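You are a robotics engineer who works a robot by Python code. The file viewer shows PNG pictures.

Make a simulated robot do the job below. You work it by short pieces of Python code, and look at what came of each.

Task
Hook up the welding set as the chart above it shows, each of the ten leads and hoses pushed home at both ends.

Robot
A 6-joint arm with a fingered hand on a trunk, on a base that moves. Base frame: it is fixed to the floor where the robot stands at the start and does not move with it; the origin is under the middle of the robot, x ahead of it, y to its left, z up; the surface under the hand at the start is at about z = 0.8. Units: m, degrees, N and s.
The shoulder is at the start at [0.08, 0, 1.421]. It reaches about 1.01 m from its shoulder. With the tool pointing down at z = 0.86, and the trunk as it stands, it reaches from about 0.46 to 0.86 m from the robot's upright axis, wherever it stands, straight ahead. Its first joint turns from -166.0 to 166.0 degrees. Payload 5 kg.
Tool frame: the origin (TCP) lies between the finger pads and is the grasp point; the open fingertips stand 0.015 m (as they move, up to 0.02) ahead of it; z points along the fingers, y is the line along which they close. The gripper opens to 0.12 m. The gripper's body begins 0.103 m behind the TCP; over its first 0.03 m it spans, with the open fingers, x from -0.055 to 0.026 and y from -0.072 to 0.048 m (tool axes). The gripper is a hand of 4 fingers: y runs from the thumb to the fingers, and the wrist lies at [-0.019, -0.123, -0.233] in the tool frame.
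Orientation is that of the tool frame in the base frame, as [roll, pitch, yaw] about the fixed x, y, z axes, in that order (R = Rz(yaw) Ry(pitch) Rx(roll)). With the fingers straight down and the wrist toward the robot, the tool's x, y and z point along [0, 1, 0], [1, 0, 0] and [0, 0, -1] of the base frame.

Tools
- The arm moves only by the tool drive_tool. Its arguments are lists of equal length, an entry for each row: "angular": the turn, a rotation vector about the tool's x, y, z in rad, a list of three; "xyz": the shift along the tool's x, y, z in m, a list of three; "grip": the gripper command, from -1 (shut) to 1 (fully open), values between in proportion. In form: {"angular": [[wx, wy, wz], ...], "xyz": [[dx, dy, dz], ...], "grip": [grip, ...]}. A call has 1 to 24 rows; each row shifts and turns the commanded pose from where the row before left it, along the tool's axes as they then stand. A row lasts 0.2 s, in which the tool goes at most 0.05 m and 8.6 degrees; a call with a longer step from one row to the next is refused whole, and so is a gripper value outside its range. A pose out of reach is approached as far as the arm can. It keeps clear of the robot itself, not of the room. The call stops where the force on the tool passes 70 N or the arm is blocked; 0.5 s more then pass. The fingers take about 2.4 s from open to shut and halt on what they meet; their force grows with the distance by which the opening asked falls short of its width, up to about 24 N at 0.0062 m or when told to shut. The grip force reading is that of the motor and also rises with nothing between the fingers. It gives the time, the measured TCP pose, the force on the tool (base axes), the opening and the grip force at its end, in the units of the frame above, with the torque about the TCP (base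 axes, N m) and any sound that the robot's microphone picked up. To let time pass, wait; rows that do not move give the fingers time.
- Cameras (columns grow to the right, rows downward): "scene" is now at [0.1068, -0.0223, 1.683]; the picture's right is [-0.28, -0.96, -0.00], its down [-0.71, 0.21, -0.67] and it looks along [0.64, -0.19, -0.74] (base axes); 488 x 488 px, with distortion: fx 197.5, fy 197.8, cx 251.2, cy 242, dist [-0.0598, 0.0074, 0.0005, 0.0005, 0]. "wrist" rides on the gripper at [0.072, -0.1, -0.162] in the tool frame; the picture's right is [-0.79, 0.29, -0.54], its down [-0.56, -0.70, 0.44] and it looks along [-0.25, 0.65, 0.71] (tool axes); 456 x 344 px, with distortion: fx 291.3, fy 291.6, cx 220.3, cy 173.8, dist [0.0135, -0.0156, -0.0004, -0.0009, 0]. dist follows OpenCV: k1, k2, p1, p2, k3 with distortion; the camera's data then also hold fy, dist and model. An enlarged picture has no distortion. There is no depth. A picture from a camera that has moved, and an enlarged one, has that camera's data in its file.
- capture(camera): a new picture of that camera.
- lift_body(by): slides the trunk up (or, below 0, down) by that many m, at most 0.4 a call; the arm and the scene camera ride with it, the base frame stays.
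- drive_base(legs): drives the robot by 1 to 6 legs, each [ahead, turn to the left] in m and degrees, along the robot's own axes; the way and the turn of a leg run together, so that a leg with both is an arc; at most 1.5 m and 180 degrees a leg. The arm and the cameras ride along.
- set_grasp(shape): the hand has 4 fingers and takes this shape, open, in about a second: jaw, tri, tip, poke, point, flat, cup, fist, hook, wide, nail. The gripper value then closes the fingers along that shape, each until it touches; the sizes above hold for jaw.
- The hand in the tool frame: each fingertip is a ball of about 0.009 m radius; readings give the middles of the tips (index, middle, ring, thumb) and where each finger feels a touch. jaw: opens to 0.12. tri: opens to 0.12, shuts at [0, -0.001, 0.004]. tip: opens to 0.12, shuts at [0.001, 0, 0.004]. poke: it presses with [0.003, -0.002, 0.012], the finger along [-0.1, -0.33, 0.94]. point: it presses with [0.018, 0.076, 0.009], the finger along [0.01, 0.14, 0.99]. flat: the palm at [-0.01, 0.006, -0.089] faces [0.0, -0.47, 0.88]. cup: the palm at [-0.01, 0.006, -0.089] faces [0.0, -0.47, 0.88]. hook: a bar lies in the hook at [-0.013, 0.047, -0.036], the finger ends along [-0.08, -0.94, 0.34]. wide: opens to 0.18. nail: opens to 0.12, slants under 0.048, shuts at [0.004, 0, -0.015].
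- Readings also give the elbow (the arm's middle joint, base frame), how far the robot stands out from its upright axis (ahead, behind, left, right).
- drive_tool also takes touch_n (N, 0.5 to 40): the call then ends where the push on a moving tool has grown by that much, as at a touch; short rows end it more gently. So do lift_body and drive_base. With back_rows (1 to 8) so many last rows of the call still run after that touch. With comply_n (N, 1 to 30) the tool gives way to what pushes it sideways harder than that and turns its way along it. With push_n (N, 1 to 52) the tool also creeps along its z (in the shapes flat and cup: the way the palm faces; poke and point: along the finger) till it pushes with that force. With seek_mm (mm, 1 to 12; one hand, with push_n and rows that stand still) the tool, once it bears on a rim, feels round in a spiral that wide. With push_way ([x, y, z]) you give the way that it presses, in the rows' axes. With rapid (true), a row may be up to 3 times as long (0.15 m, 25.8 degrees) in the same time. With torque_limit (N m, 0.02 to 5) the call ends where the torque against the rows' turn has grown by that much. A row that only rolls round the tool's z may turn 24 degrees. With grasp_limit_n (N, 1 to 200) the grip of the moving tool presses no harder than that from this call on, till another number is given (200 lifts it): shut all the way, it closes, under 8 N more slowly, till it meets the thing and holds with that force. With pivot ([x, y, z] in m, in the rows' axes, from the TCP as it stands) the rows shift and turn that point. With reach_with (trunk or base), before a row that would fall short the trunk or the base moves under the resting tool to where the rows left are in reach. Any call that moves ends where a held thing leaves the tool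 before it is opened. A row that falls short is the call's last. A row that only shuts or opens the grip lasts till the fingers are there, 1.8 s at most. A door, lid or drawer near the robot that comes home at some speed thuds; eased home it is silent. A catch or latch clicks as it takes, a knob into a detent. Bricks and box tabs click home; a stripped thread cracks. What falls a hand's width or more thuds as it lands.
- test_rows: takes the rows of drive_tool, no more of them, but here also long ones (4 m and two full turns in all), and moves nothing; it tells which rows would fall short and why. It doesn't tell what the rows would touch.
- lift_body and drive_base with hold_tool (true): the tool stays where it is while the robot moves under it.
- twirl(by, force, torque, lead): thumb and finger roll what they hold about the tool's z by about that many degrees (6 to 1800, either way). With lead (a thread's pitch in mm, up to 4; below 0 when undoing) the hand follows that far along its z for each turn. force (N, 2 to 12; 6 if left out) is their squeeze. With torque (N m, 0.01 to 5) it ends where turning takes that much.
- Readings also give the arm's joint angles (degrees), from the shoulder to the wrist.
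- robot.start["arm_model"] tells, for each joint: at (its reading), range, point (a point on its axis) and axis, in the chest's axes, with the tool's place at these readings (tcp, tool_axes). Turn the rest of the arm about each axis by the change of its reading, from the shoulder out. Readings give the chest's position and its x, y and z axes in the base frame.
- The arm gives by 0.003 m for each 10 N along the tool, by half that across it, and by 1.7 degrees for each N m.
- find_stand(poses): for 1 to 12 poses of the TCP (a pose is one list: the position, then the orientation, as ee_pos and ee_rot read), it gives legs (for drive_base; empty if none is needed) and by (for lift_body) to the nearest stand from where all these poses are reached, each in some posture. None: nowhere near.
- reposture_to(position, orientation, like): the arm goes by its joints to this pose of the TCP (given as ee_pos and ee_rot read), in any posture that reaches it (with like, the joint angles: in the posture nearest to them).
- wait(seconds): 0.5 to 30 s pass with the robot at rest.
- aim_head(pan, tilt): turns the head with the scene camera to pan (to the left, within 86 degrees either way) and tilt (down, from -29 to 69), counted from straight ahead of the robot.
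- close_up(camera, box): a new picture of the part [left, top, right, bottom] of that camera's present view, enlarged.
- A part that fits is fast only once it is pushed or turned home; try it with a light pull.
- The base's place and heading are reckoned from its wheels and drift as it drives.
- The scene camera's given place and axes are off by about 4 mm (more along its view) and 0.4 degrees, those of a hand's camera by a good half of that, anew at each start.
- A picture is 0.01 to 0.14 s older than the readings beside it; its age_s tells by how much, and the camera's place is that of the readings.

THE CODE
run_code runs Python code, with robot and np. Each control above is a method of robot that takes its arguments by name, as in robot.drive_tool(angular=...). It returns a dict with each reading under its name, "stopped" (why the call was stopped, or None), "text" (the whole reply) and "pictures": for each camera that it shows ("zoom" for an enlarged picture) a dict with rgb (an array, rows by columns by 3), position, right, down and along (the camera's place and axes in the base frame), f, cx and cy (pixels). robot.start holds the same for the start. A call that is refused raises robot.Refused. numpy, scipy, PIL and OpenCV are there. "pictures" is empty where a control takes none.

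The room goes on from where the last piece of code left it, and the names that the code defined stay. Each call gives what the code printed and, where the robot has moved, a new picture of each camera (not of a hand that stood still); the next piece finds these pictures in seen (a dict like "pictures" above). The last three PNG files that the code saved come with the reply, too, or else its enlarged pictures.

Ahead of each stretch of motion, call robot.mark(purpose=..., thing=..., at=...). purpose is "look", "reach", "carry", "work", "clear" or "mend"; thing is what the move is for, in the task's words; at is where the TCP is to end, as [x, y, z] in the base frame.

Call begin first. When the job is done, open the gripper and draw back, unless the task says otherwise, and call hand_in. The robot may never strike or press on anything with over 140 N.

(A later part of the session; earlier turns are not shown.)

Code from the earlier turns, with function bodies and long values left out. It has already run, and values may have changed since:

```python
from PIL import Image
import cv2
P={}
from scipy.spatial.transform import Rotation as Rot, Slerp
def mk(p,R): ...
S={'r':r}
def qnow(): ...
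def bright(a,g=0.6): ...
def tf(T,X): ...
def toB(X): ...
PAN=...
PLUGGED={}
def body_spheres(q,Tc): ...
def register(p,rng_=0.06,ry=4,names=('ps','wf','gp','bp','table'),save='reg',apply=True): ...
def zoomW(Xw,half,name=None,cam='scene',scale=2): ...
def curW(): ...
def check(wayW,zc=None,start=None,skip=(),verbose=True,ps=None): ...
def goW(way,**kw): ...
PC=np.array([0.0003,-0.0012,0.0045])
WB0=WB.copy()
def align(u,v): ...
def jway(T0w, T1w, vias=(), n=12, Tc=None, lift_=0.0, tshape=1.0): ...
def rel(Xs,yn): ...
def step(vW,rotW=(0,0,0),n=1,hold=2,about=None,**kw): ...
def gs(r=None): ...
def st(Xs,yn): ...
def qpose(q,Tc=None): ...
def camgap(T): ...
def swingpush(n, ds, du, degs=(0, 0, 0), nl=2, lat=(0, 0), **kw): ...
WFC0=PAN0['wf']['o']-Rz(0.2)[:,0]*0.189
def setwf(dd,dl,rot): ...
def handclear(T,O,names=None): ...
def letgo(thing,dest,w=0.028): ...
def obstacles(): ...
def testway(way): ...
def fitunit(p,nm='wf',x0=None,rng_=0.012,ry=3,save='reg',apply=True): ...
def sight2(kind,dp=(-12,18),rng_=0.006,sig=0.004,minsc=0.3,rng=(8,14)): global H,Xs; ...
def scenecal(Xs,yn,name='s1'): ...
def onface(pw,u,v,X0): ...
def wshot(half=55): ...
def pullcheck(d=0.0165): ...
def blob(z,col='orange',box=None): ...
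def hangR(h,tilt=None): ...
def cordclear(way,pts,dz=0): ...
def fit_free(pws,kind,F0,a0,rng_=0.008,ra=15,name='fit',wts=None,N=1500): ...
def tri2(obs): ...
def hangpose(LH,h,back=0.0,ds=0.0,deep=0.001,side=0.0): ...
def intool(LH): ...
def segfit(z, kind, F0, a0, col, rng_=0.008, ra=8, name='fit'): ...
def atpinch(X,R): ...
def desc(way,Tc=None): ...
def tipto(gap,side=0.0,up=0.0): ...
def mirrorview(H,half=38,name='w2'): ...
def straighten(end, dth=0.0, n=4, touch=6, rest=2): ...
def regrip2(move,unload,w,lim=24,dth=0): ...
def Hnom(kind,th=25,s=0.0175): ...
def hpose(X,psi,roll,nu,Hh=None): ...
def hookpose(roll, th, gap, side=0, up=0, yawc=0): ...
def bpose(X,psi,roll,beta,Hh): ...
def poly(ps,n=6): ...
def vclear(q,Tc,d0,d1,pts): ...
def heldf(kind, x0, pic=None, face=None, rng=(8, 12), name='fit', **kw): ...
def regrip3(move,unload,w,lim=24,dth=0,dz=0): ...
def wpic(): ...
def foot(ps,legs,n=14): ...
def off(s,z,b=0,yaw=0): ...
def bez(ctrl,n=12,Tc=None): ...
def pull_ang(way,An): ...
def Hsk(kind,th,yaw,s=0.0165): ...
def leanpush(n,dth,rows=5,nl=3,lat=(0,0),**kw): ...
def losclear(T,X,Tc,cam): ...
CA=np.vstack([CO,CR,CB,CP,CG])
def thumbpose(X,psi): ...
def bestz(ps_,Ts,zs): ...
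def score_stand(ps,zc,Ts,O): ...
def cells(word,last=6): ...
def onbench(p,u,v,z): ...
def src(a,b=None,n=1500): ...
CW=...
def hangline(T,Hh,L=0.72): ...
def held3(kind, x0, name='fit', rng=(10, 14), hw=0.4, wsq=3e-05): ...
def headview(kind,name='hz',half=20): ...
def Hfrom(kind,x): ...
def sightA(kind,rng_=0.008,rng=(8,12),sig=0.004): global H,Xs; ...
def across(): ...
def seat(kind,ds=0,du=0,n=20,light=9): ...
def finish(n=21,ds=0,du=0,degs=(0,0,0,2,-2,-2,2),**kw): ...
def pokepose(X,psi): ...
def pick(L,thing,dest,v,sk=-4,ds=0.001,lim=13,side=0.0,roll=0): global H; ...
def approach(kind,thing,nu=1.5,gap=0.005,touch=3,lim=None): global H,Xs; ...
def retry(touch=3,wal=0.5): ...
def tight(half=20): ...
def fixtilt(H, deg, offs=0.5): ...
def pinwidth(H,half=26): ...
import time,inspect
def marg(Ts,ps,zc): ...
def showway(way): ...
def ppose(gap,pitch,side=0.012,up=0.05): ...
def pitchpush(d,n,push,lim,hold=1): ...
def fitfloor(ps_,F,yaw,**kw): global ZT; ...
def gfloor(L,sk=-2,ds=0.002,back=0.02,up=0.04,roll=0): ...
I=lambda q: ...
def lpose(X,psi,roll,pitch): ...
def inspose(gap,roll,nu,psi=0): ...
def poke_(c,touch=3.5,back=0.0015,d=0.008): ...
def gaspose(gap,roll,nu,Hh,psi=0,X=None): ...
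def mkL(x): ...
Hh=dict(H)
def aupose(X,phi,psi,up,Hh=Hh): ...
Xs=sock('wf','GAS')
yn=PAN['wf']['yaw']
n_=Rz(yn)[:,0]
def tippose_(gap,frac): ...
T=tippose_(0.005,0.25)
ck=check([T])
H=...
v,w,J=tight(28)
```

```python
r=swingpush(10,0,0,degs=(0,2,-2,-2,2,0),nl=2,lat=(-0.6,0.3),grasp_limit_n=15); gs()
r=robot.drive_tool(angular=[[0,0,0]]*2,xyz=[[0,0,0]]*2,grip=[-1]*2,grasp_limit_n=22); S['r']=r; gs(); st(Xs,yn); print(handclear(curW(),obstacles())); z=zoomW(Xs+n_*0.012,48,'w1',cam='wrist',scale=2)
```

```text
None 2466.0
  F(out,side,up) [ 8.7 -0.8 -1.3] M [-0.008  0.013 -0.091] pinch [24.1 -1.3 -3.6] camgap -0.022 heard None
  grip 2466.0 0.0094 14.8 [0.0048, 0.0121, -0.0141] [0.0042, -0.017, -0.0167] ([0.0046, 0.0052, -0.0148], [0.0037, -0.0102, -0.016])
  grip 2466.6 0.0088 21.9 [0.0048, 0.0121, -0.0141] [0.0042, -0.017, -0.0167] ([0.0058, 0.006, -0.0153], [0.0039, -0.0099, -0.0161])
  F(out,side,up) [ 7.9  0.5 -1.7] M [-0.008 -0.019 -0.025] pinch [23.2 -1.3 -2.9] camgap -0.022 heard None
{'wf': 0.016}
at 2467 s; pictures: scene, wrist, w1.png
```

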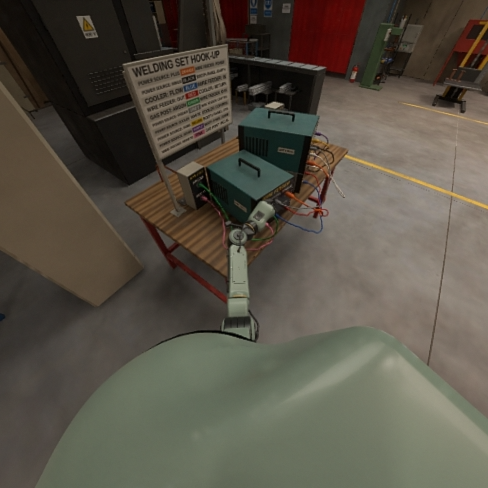

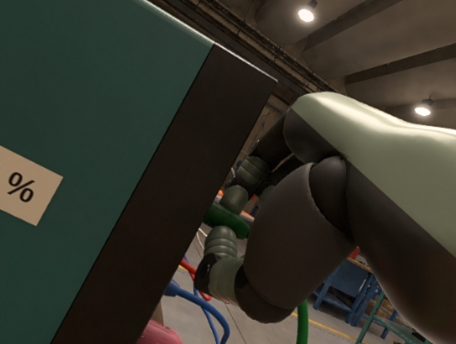

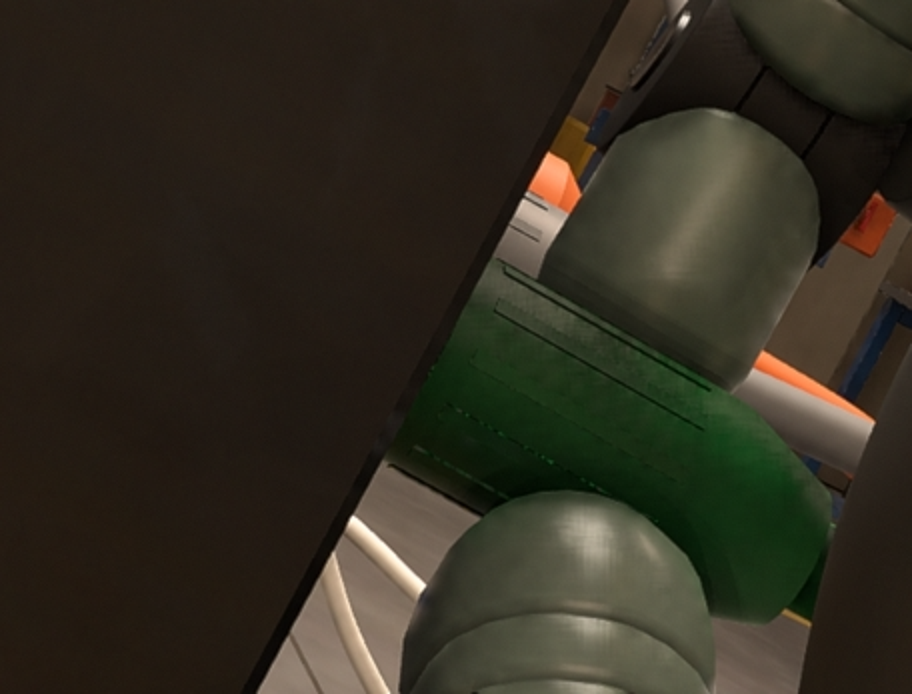

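```python
r=finish(20,-1.5,-0.7,lat=(-0.3,0))
```

```text
None 2468.4
  F(out,side,up) [14.8 -0.1  0.6] M [ 0.01   0.003 -0.073] pinch [16.3 -3.5 -2.3] camgap -0.035 heard snap
  grip 2468.4 0.0081 22.3 [0.0058, 0.0118, -0.0138] [0.0033, -0.0177, -0.0176] ([0.0066, 0.0058, -0.0153], [0.0029, -0.0104, -0.0157])
   None 2469.5 TCP W [ 0.8593 -1.1613  0.9416] {}
  F W [-2.5  0.8 -1.7] T W [-0.002 -0.12  -0.04 ] tips [0.0055, 0.011, -0.0151] [0.0052, -0.0164, -0.017]
pull 2.6 N, pinch moved 2.3 mm None
  F(out,side,up) [-2.6  0.3 -1.7] M [ 0.003 -0.057 -0.004] pinch [18.6 -2.6 -0.8] camgap -0.031 heard None
{'wf': 0.011}
at 2469 s; pictures: scene, wrist, z.png
```

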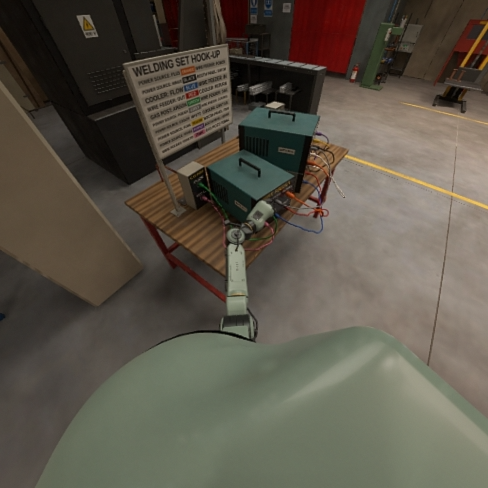

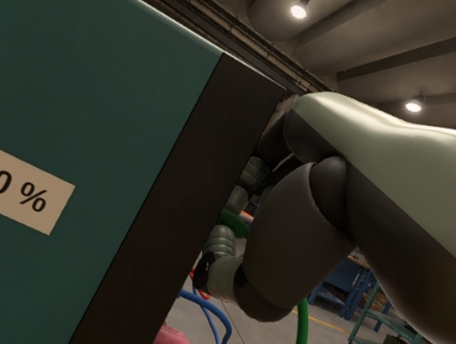

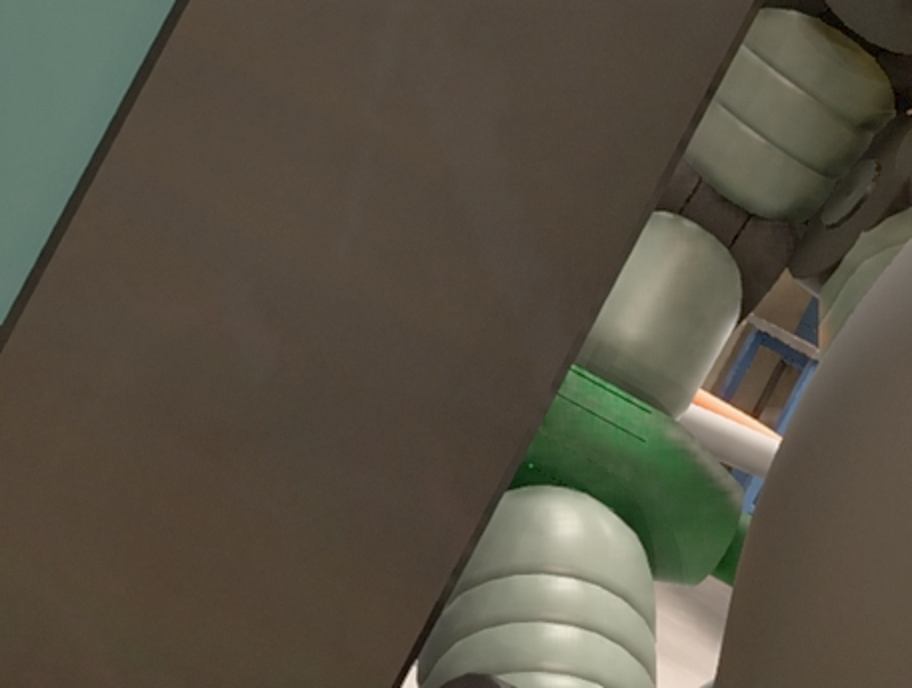

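```python
F_,dp=pullcheck(0.003); st(Xs,yn); gs()
```

```text
None 2470.3 TCP W [ 0.859  -1.1627  0.9396] {}
  F W [-8.7  3.6 -1.6] T W [-0.022 -0.143 -0.14 ] tips [0.0055, 0.011, -0.0151] [0.0045, -0.0173, -0.0165]
pull 9.2 N, pinch moved 1.2 mm None
  F(out,side,up) [-9.2  2.1 -1.6] M [ 0.011 -0.004 -0.007] pinch [18.2 -3.9 -2.7] camgap -0.031 heard None
  grip 2470.3 0.0076 22.0 [0.0055, 0.011, -0.0151] [0.0045, -0.0173, -0.0165] ([0.0054, 0.0053, -0.0154], [0.0049, -0.0093, -0.0154])
at 2470 s; pictures: scene, wrist
```

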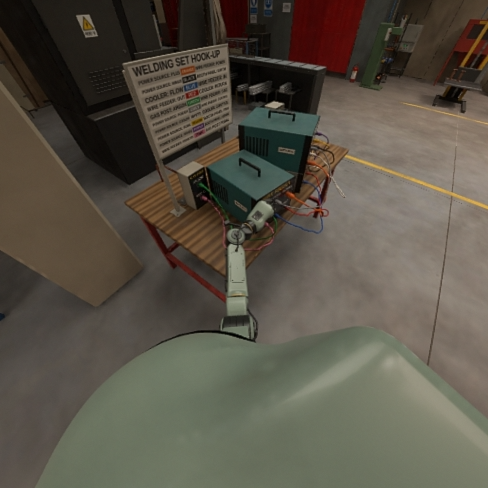

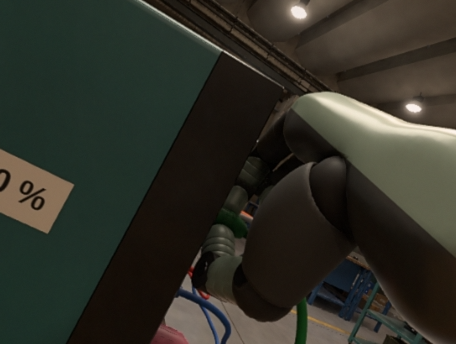

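```python
PLUGGED['wf GAS']=(Xs.copy(),yn)
T_=curW().copy(); T_[:3,3]-=n_*0.004; T1=T_.copy(); T1[:3,3]+=-T_[:3,2]*0.035+n_*0.004; T2=T_.copy(); T2[:3,3]+=-T_[:3,2]*0.075+n_*0.03+[0,0,0.02]
QE=np.array([84,14,122,-25,-72,95.]); print(tf(qpose(QE),PC))
way=[T1,T2]+jway(T2,qpose(QE),[T2[:3,3]+[0.07,-0.02,0.06]],n=9); ck=check(way,skip=('plug wf GAS',)); cc=cordclear(way,np.vstack([CA,CW])); print(cc,[tf(T,PC).round(2).tolist() for T in way[::2]])
if ck and ck[0]>3 and ck[1]>0.004 and cc>0.02 and testway(way):
    step(-n_*0.004,n=1,hold=0); letgo('green hose plug at WIRE FEEDER GAS',way[-1][:3,3],w=0.028); gs()
    r=goW(way[:3],vmax=0.035,quiet=True); S['grip']=1.0; r=goW(way[3:],grip=1.0,vmax=0.04,quiet=True); print(r['stopped'],qnow().round(0),r['grip_width'])
    z=zoomW((0.75,-1.1,0.92),75,'a1',scale=2); z=zoomW((0.86,-1.09,0.9),28,'a2',scale=2)
```

```text
[ 1.3643 -1.2121  1.0934]
joint margin 10 [ 67.  11. 125. -39. -75.  93.] clear 0.013 ('wf', 'idxMCP') max step 5 end q [ 84.  14. 122. -25. -72.  95.]
0.084 [[0.86, -1.2, 0.97], [0.9, -1.24, 1.03], [0.97, -1.24, 1.05], [1.07, -1.24, 1.07], [1.2, -1.23, 1.09], [1.36, -1.21, 1.09]]
every row is in reach
   None 2470.8 TCP W [ 0.8585 -1.1626  0.9396] {}
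  F W [-3.   0.3 -1.1] T W [-0.03  -0.108 -0.07 ] tips [0.0055, 0.011, -0.0151] [0.0045, -0.0173, -0.0165]
  grip 2472.4 0.0308 0.0 [0.0043, 0.0241, -0.0148] [0.0033, -0.025, -0.0163] None
None [ 85.  14. 122. -24. -72.  94.] 0.1121
at 2478 s; pictures: scene, wrist, a1.png, a2.png
```

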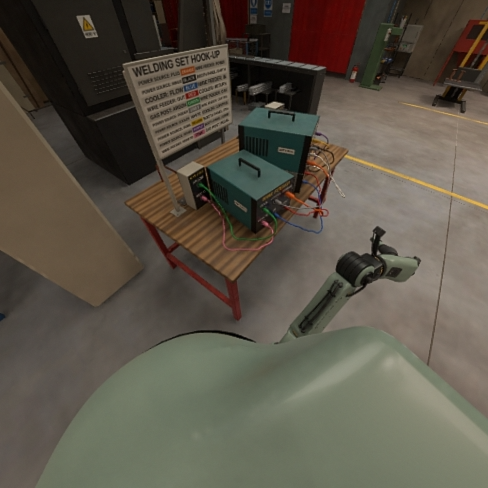

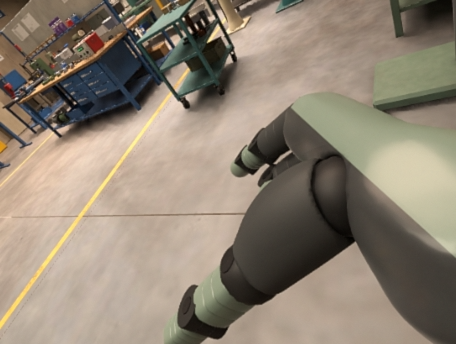

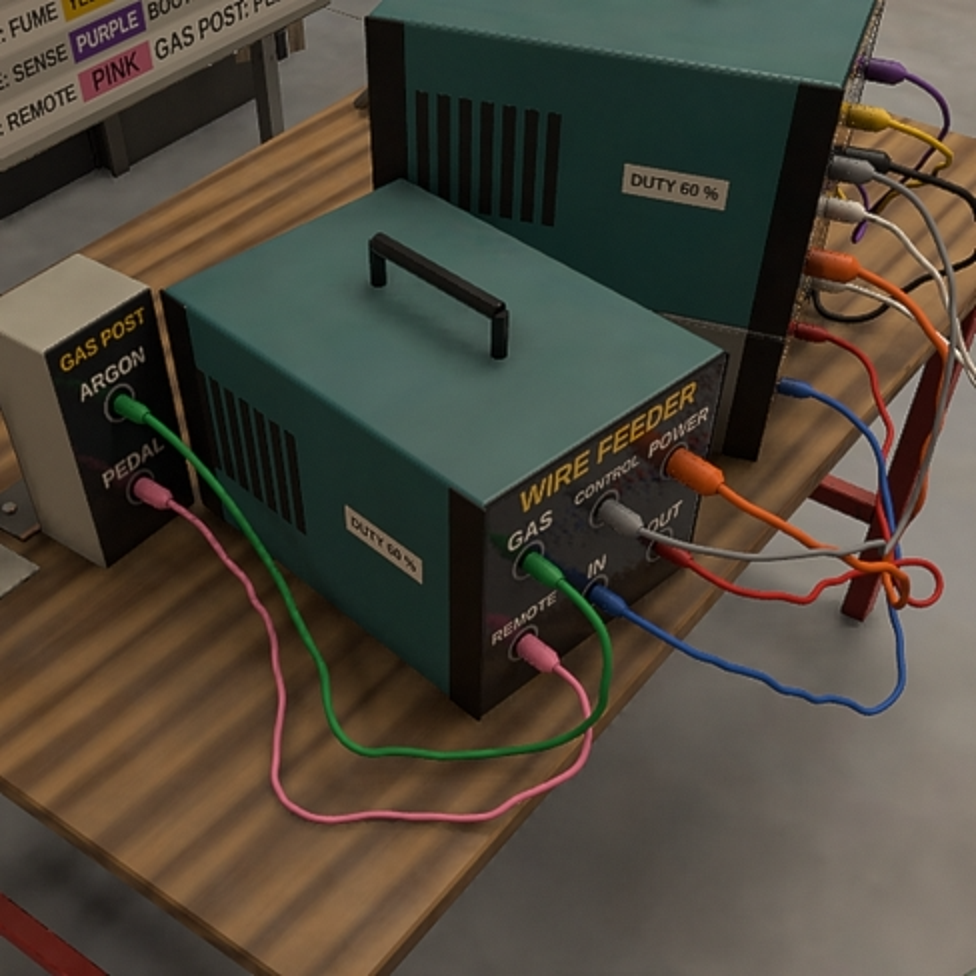

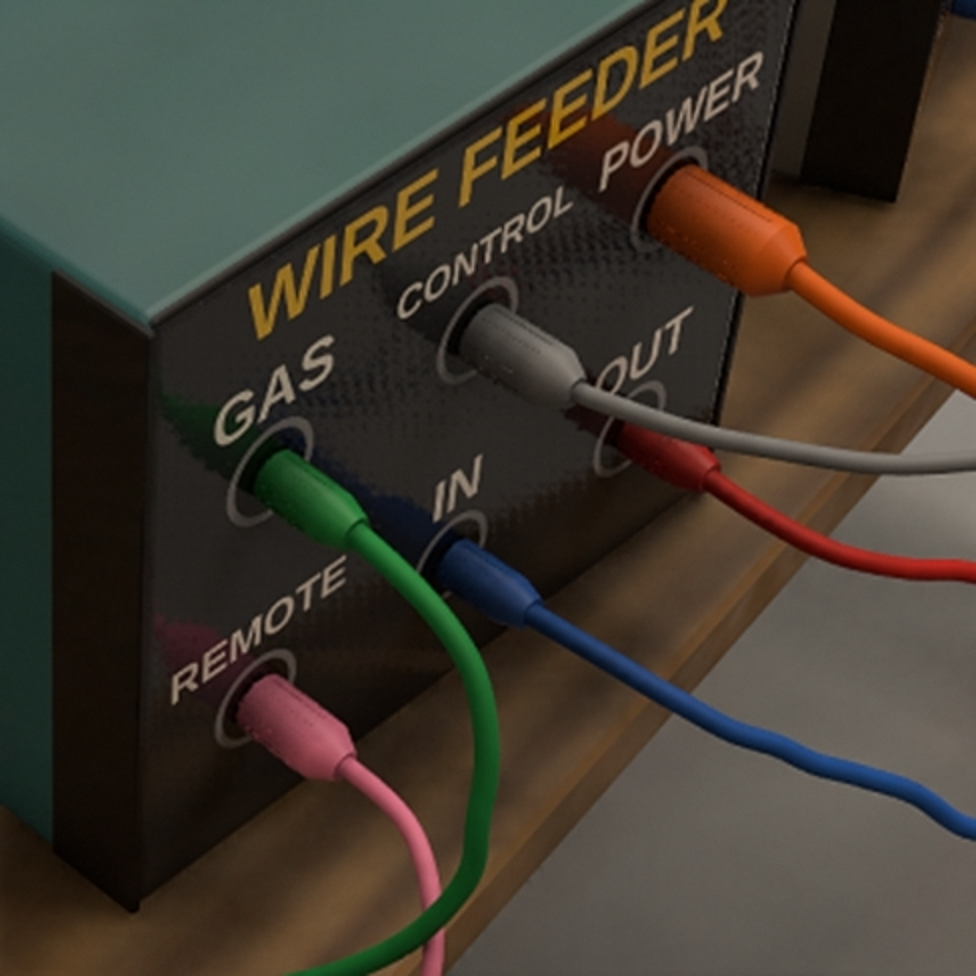

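```python
z=zoomW((0.65,-1.1,0.93),85); x0=register(z,rng_=0.01,ry=1,save=None); xf=fitunit(z,apply=False,save=None); c=obstacles()['wf']['c']; print('WF centre now',(c[:2]+xf[:2]).round(4),'first',np.round(WFC0,4),'moved %.1f mm'%(1000*np.linalg.norm(c[:2]+xf[:2]-np.array(WFC0)[:2])),'turn',PAN['wf']['yaw']+xf[2])
z=zoomW((0.83,-0.63,0.97),30,'a1',scale=2); z=zoomW((0.38,-1.09,1.31),58,'a2',scale=2); z=zoomW((0.46,-1.215,0.91),20,'a3',scale=2); print(len(PLUGGED),list(PLUGGED))
```

```text
register [0.0006 0.0007 0.1031] score 0.686
wf fit [-0.001   0.0017  0.211 ] score 0.77 centre [ 0.6589 -1.0487] yaw -9.5 ('shift', array([0.0121, 0.0453]), np.float64(0.0469))
WF centre now [ 0.6589 -1.0487] first [ 0.6468 -1.0941  0.8005] moved 46.9 mm turn -9.488989882776213
20 ['bp EARTH', 'ps RETURN', 'wf OUT', 'gp PEDAL', 'wf REMOTE', 'wf POWER', 'ps PLUS', 'ps FLOW', 'wf IN', 'ps FEEDER', 'wf CONTROL', 'ps COOLER', 'ps CONTROL', 'ps MINUS', 'ps SENSE', 'bp SENSE', 'bp FAN', 'ps FUME', 'gp ARGON', 'wf GAS']
at 2484 s; pictures: a1.png, a2.png, a3.png
```

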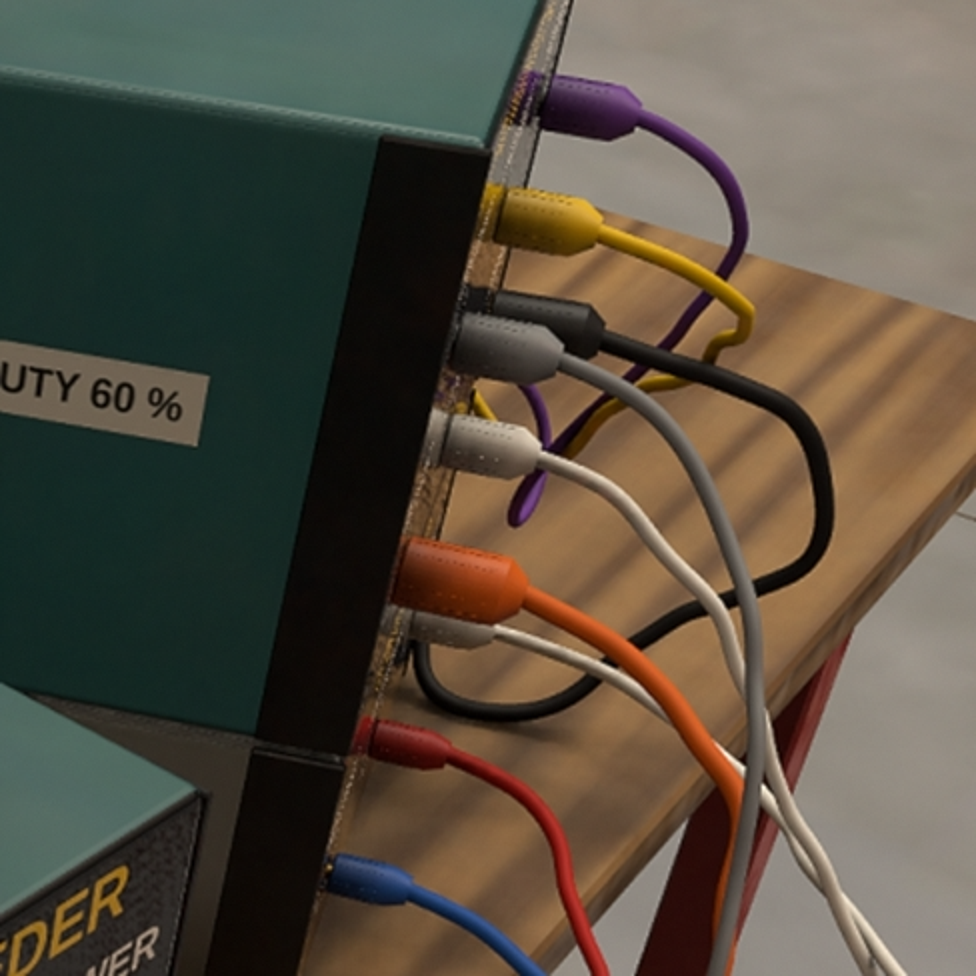

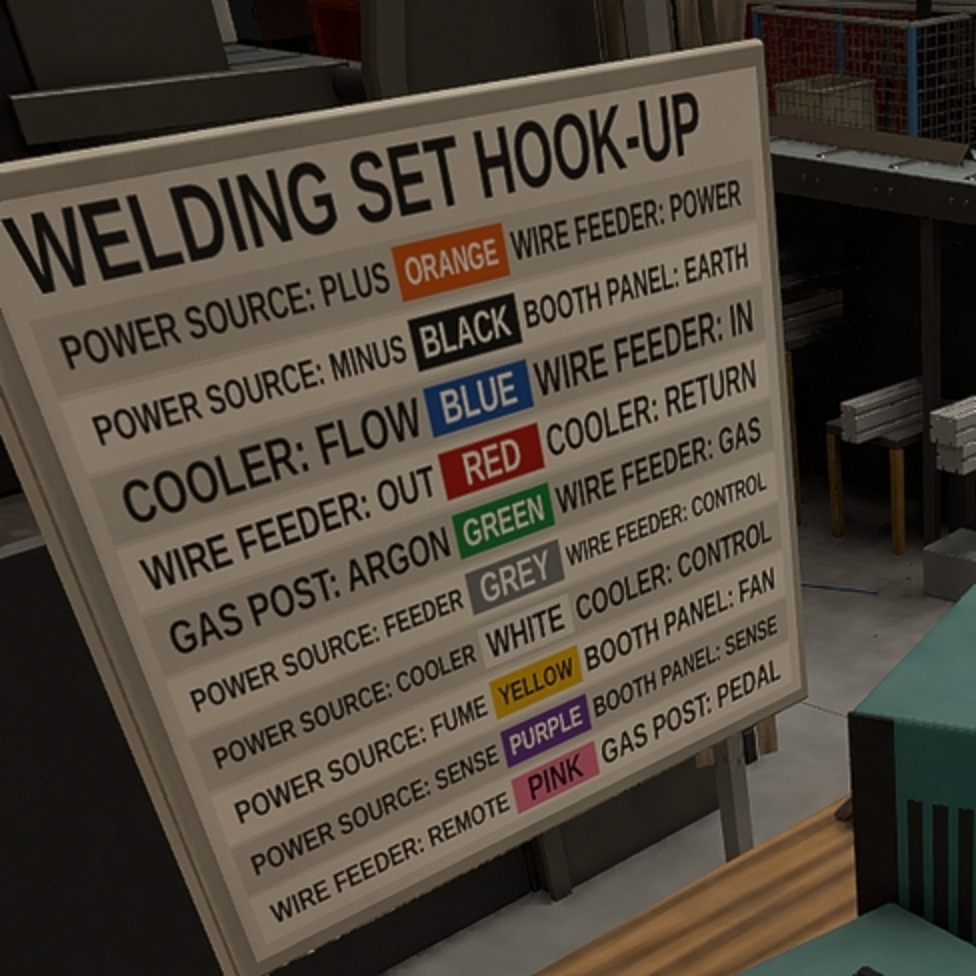

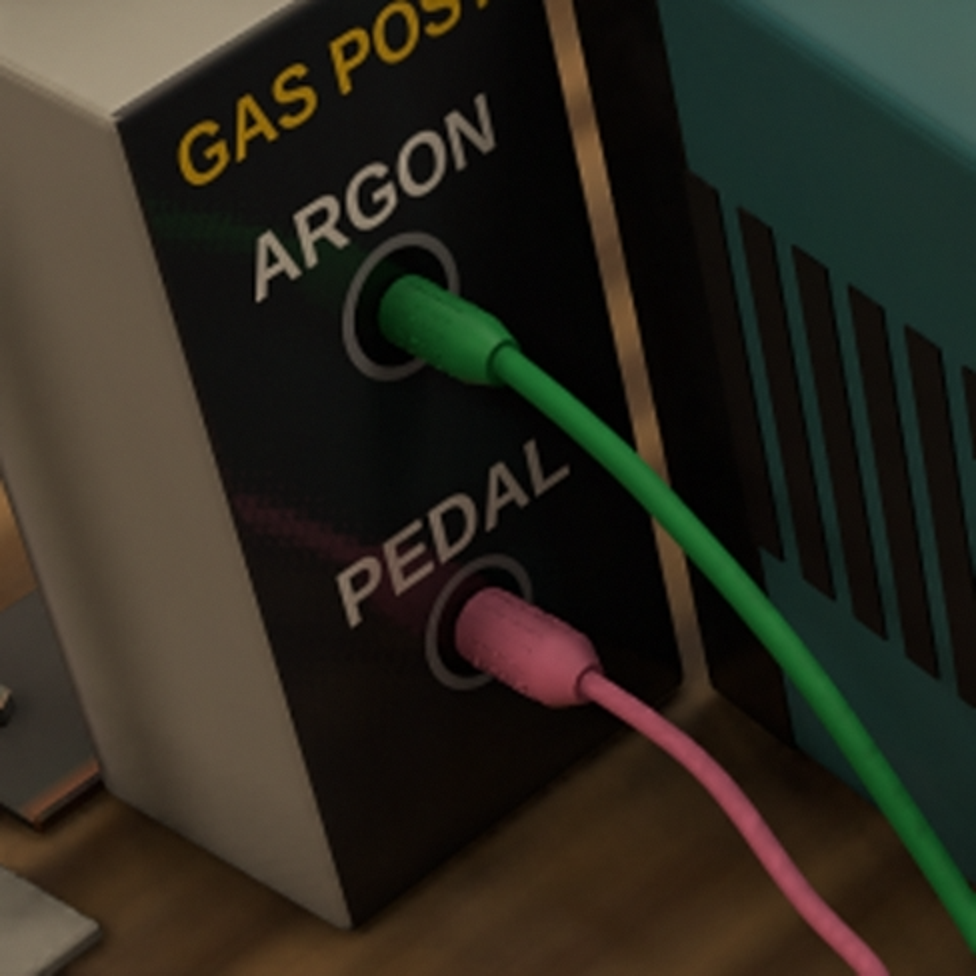

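```python
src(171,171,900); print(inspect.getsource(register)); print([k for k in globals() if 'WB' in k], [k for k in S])
ks=['start','left','back2','b1','b2','end','e1','e2','e3','front','ps','wf','fl','s_wf','sA']
Image.fromarray(np.vstack([np.hstack([cv2.putText(cv2.resize(P[k]['rgb'].copy(),(300,300)),k,(5,25),0,0.9,(255,255,0),2) for k in ks[i:i+5]]) for i in (0,5,10)])).save('m.png')
```

```text
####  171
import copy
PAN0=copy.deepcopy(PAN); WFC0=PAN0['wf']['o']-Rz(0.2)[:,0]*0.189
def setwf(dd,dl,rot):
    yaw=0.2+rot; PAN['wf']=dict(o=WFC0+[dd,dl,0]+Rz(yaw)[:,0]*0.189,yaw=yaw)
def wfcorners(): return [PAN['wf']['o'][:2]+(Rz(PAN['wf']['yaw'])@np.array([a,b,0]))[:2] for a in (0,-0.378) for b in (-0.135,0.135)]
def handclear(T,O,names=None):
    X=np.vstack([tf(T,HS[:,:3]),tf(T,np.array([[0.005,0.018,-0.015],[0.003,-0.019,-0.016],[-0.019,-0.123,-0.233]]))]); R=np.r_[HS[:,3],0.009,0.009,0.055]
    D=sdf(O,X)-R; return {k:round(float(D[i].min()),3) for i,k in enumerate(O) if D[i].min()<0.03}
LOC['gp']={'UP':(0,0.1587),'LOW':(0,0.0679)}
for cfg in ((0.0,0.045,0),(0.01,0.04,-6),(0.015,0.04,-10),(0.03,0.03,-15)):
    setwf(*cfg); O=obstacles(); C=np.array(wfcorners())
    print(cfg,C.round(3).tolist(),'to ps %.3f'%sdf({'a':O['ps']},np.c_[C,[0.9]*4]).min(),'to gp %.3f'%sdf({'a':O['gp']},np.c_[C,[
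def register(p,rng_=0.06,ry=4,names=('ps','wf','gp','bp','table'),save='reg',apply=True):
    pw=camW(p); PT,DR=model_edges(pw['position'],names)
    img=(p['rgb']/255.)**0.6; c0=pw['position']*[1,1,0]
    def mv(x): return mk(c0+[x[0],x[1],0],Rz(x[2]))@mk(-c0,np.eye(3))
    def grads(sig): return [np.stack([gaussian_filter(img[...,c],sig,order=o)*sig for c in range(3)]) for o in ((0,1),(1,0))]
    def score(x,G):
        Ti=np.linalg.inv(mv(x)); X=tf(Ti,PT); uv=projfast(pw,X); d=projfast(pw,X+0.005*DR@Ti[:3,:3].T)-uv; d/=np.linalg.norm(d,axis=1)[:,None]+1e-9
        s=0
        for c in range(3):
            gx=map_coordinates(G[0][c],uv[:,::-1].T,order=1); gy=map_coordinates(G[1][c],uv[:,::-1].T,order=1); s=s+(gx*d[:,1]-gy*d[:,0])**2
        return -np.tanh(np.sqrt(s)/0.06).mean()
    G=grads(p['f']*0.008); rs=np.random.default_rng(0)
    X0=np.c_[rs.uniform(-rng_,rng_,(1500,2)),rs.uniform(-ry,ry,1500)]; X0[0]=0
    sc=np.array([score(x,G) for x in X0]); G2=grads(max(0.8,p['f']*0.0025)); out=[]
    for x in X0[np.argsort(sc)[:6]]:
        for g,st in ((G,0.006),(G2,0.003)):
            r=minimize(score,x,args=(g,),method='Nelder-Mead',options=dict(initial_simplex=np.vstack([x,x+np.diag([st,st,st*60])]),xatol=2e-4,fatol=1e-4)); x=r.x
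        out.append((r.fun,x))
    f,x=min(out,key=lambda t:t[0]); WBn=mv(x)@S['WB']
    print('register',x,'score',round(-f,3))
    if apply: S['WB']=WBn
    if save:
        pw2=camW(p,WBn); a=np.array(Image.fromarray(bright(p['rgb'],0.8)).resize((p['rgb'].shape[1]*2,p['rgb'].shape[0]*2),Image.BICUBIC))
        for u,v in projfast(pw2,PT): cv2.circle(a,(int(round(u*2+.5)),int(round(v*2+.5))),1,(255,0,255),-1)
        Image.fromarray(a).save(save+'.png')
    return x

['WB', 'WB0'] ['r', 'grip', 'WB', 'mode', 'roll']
at 2484 s; pictures: m.png
```

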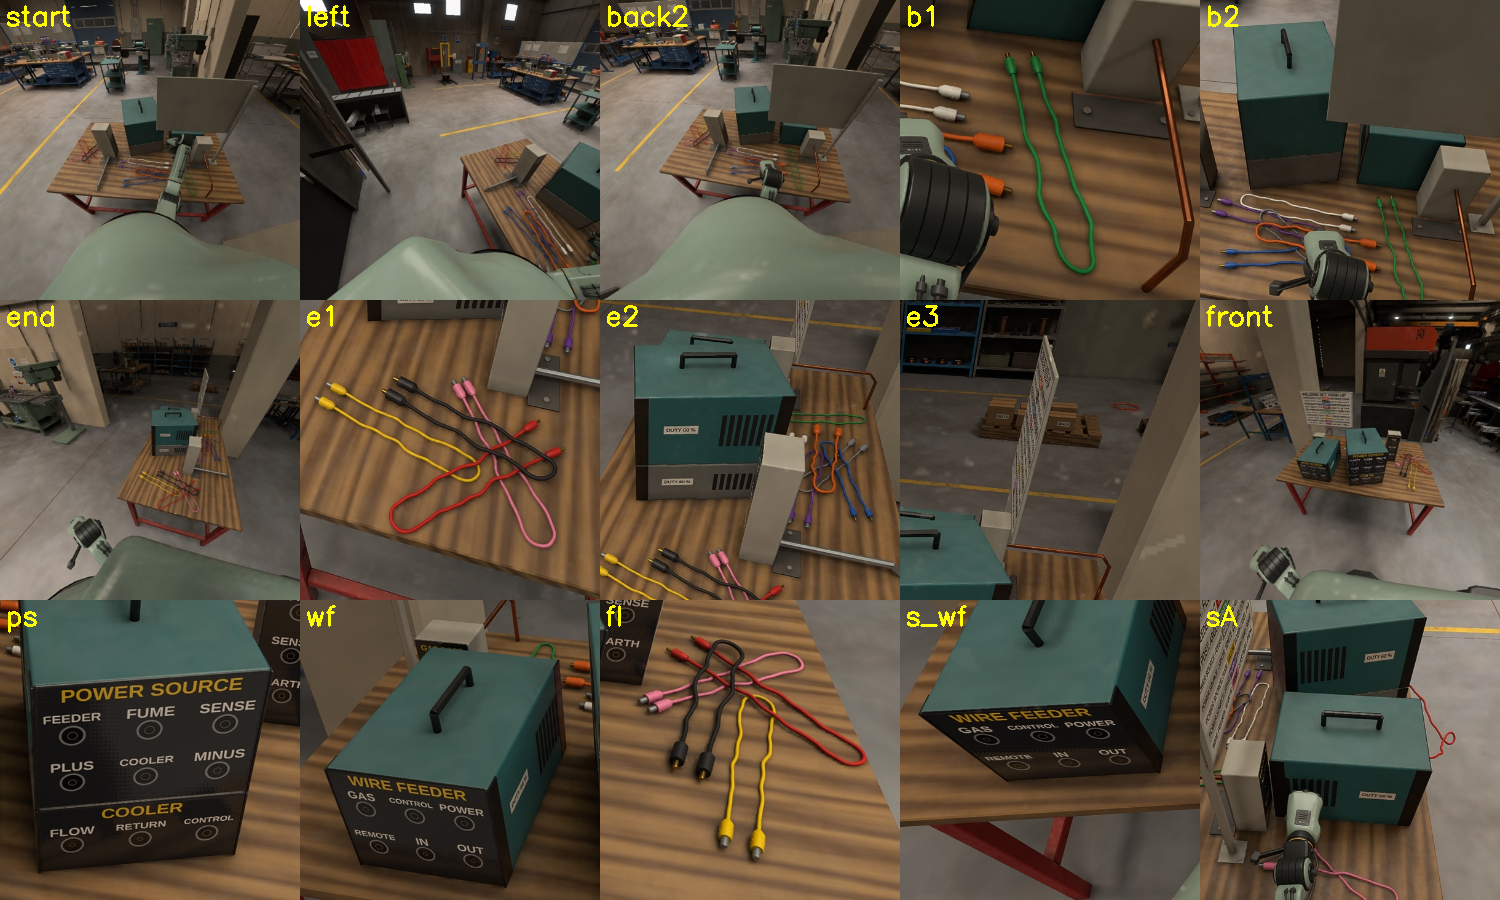

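```python
import copy
WBk=S['WB'].copy(); PANk=copy.deepcopy(PAN['wf']); _bs=body_spheres
try:
    body_spheres=lambda q,Tc:(np.array([[9,9,9.]]),np.array([0.01]))
    setwf(0,0,0)
    print('back'); S['WB']=np.array(WB0).copy(); register(P['back2'],rng_=0.03,ry=2,save=None); register(P['b2'],rng_=0.01,ry=1,names=('ps','gp'),save=None); fitunit(P['b2'],rng_=0.008,ry=2,apply=False,save='r1')
    print('front'); S['WB']=np.array(WB0).copy(); register(P['front'],rng_=0.15,ry=8,save=None); register(P['front'],rng_=0.02,ry=2,names=('ps','gp','bp','table'),save=None); W1=S['WB'].copy()
    register(P['ps'],rng_=0.01,ry=0.5,names=('ps','bp'),save=None); fitunit(P['wf'],rng_=0.012,ry=2,apply=False,save='r2')
    S['WB']=W1; fitunit(P['wf'],rng_=0.012,ry=2,apply=False,save=None)
    register(P['wf'],rng_=0.012,ry=1,names=('gp','table','ps'),save=None); fitunit(P['wf'],rng_=0.012,ry=2,apply=False,save=None)
finally:
    body_spheres=_bs; S['WB']=WBk; PAN['wf']=PANk
print('now'); z=zoomW((0.65,-1.05,0.93),100); register(z,rng_=0.008,ry=1,names=('ps','gp','table'),save=None); fitunit(z,apply=False,save='r3'); S['WB']=WBk
```

```text
back
register [-0.0549  0.0374 -1.9928] score 0.715
register [ 0.0049  0.008  -0.4059] score 0.786
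wf fit [ 0.0082  0.0031 -0.1429] score 0.78 centre [ 0.655 -1.091] yaw 0.1 ('shift', array([0.0082, 0.0031]), np.float64(0.0088))
front
register [-0.      0.0021 -0.0949] score 0.767
register [ 0.0003 -0.0006 -0.0218] score 0.758
register [-0.0012 -0.0005  0.0946] score 0.494
wf fit [ 0.0019  0.003  -0.5294] score 0.77 centre [ 0.6487 -1.0911] yaw -0.3 ('shift', array([0.0019, 0.003 ]), np.float64(0.0036))
wf fit [ 0.0023  0.0049 -0.624 ] score 0.77 centre [ 0.6491 -1.0892] yaw -0.4 ('shift', array([0.0023, 0.0049]), np.float64(0.0054))
register [-0.0132  0.0162  0.9565] score 0.284
wf fit [-0.0027  0.0069  0.3325] score 0.77 centre [ 0.6441 -1.0871] yaw 0.5 ('shift', array([-0.0027,  0.0069]), np.float64(0.0074))
now
register [0.0048 0.0092 0.534 ] score 0.688
wf fit [-0.0032  0.0057  0.6995] score 0.79 centre [ 0.6566 -1.0447] yaw -9.0 ('shift', array([0.0098, 0.0494]), np.float64(0.0503))
at 2486 s; pictures: r1.png, r2.png, r3.png
```

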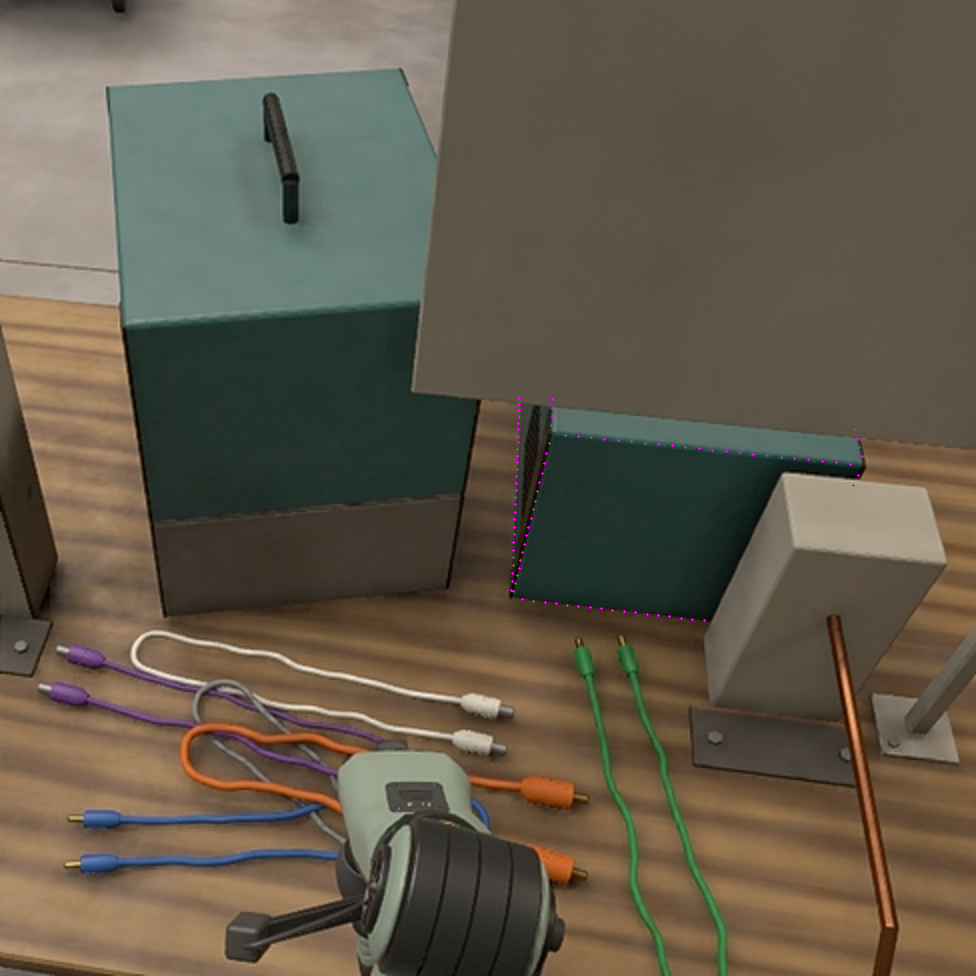

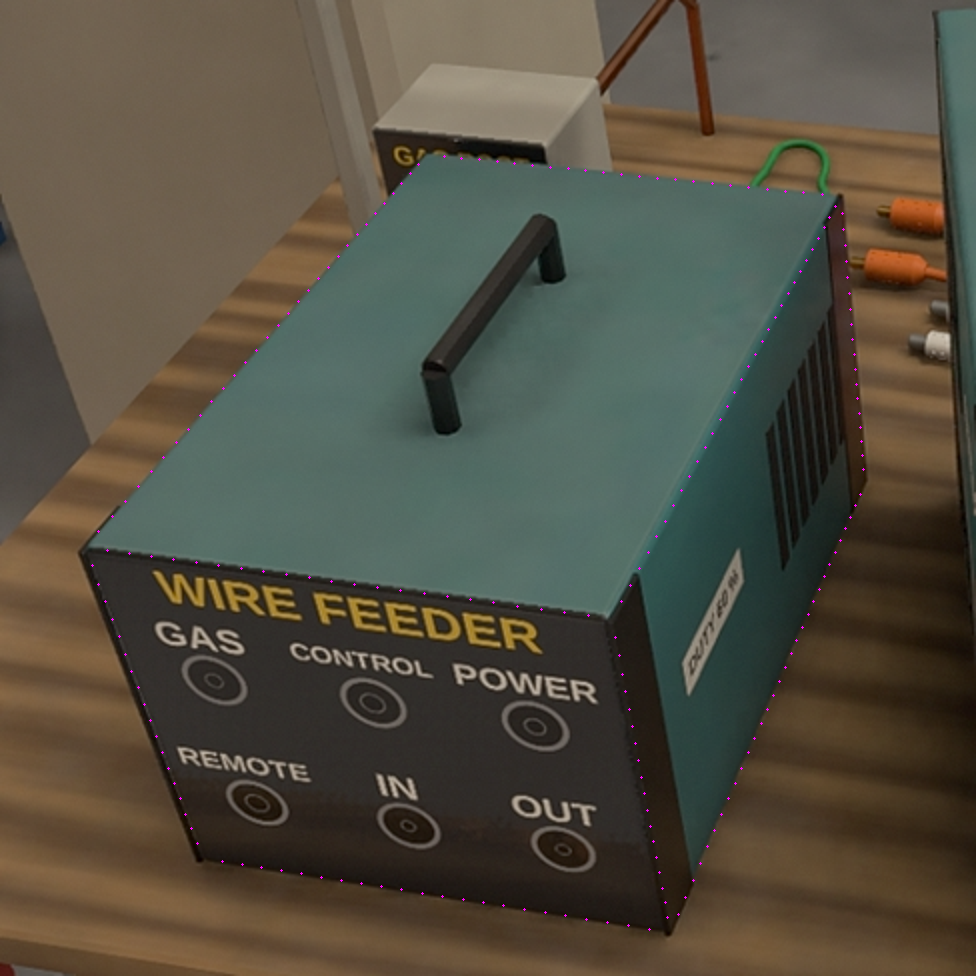

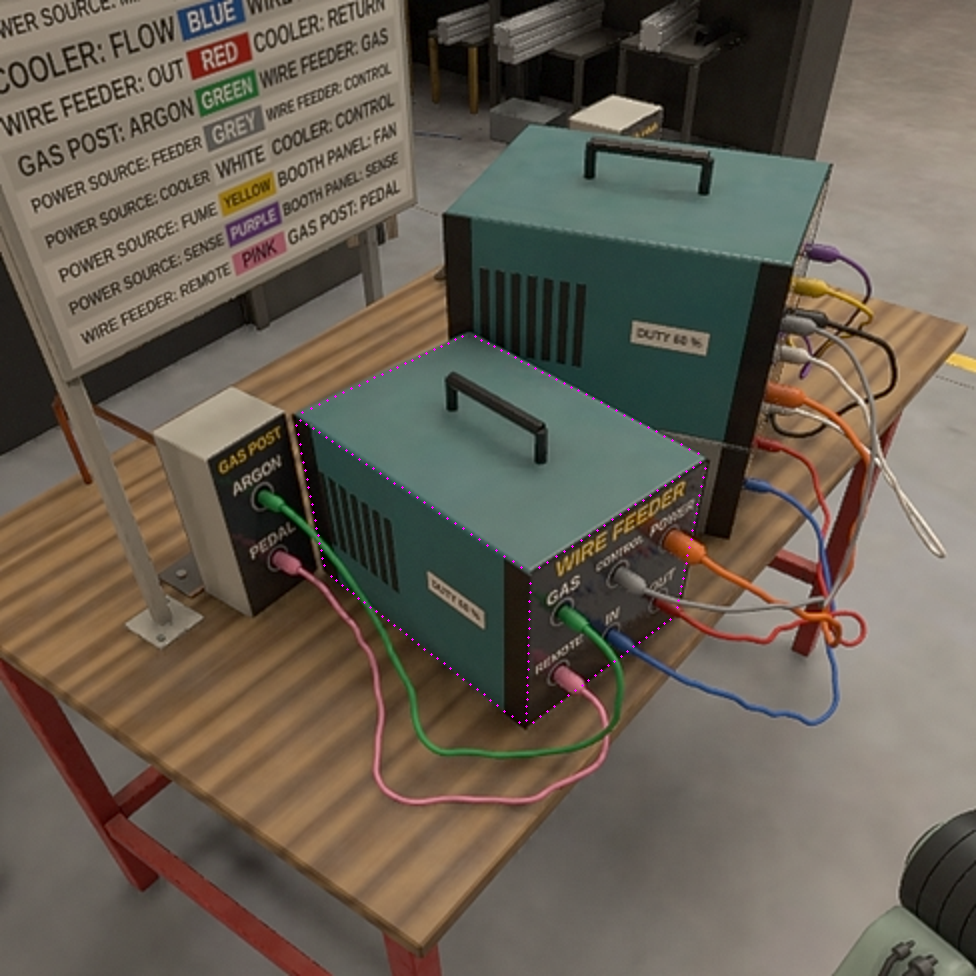

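```python
def crop(p,box,k,name):
    a=bright(p['rgb'],0.7)[box[1]:box[3],box[0]:box[2]]; Image.fromarray(a).resize((a.shape[1]*k,a.shape[0]*k),Image.BICUBIC).save(name+'.png')
crop(P['b2'],(240,190,488,370),5,'c1')
zn1=zoomW((0.44,-1.19,0.915),27,'n1',scale=0); crop(zn1,(0,0,488,488),2,'c2')
crop(P['wf'],(20,20,440,488),2,'c3')
```

```text
at 2488 s; pictures: c1.png, c2.png, c3.png
```

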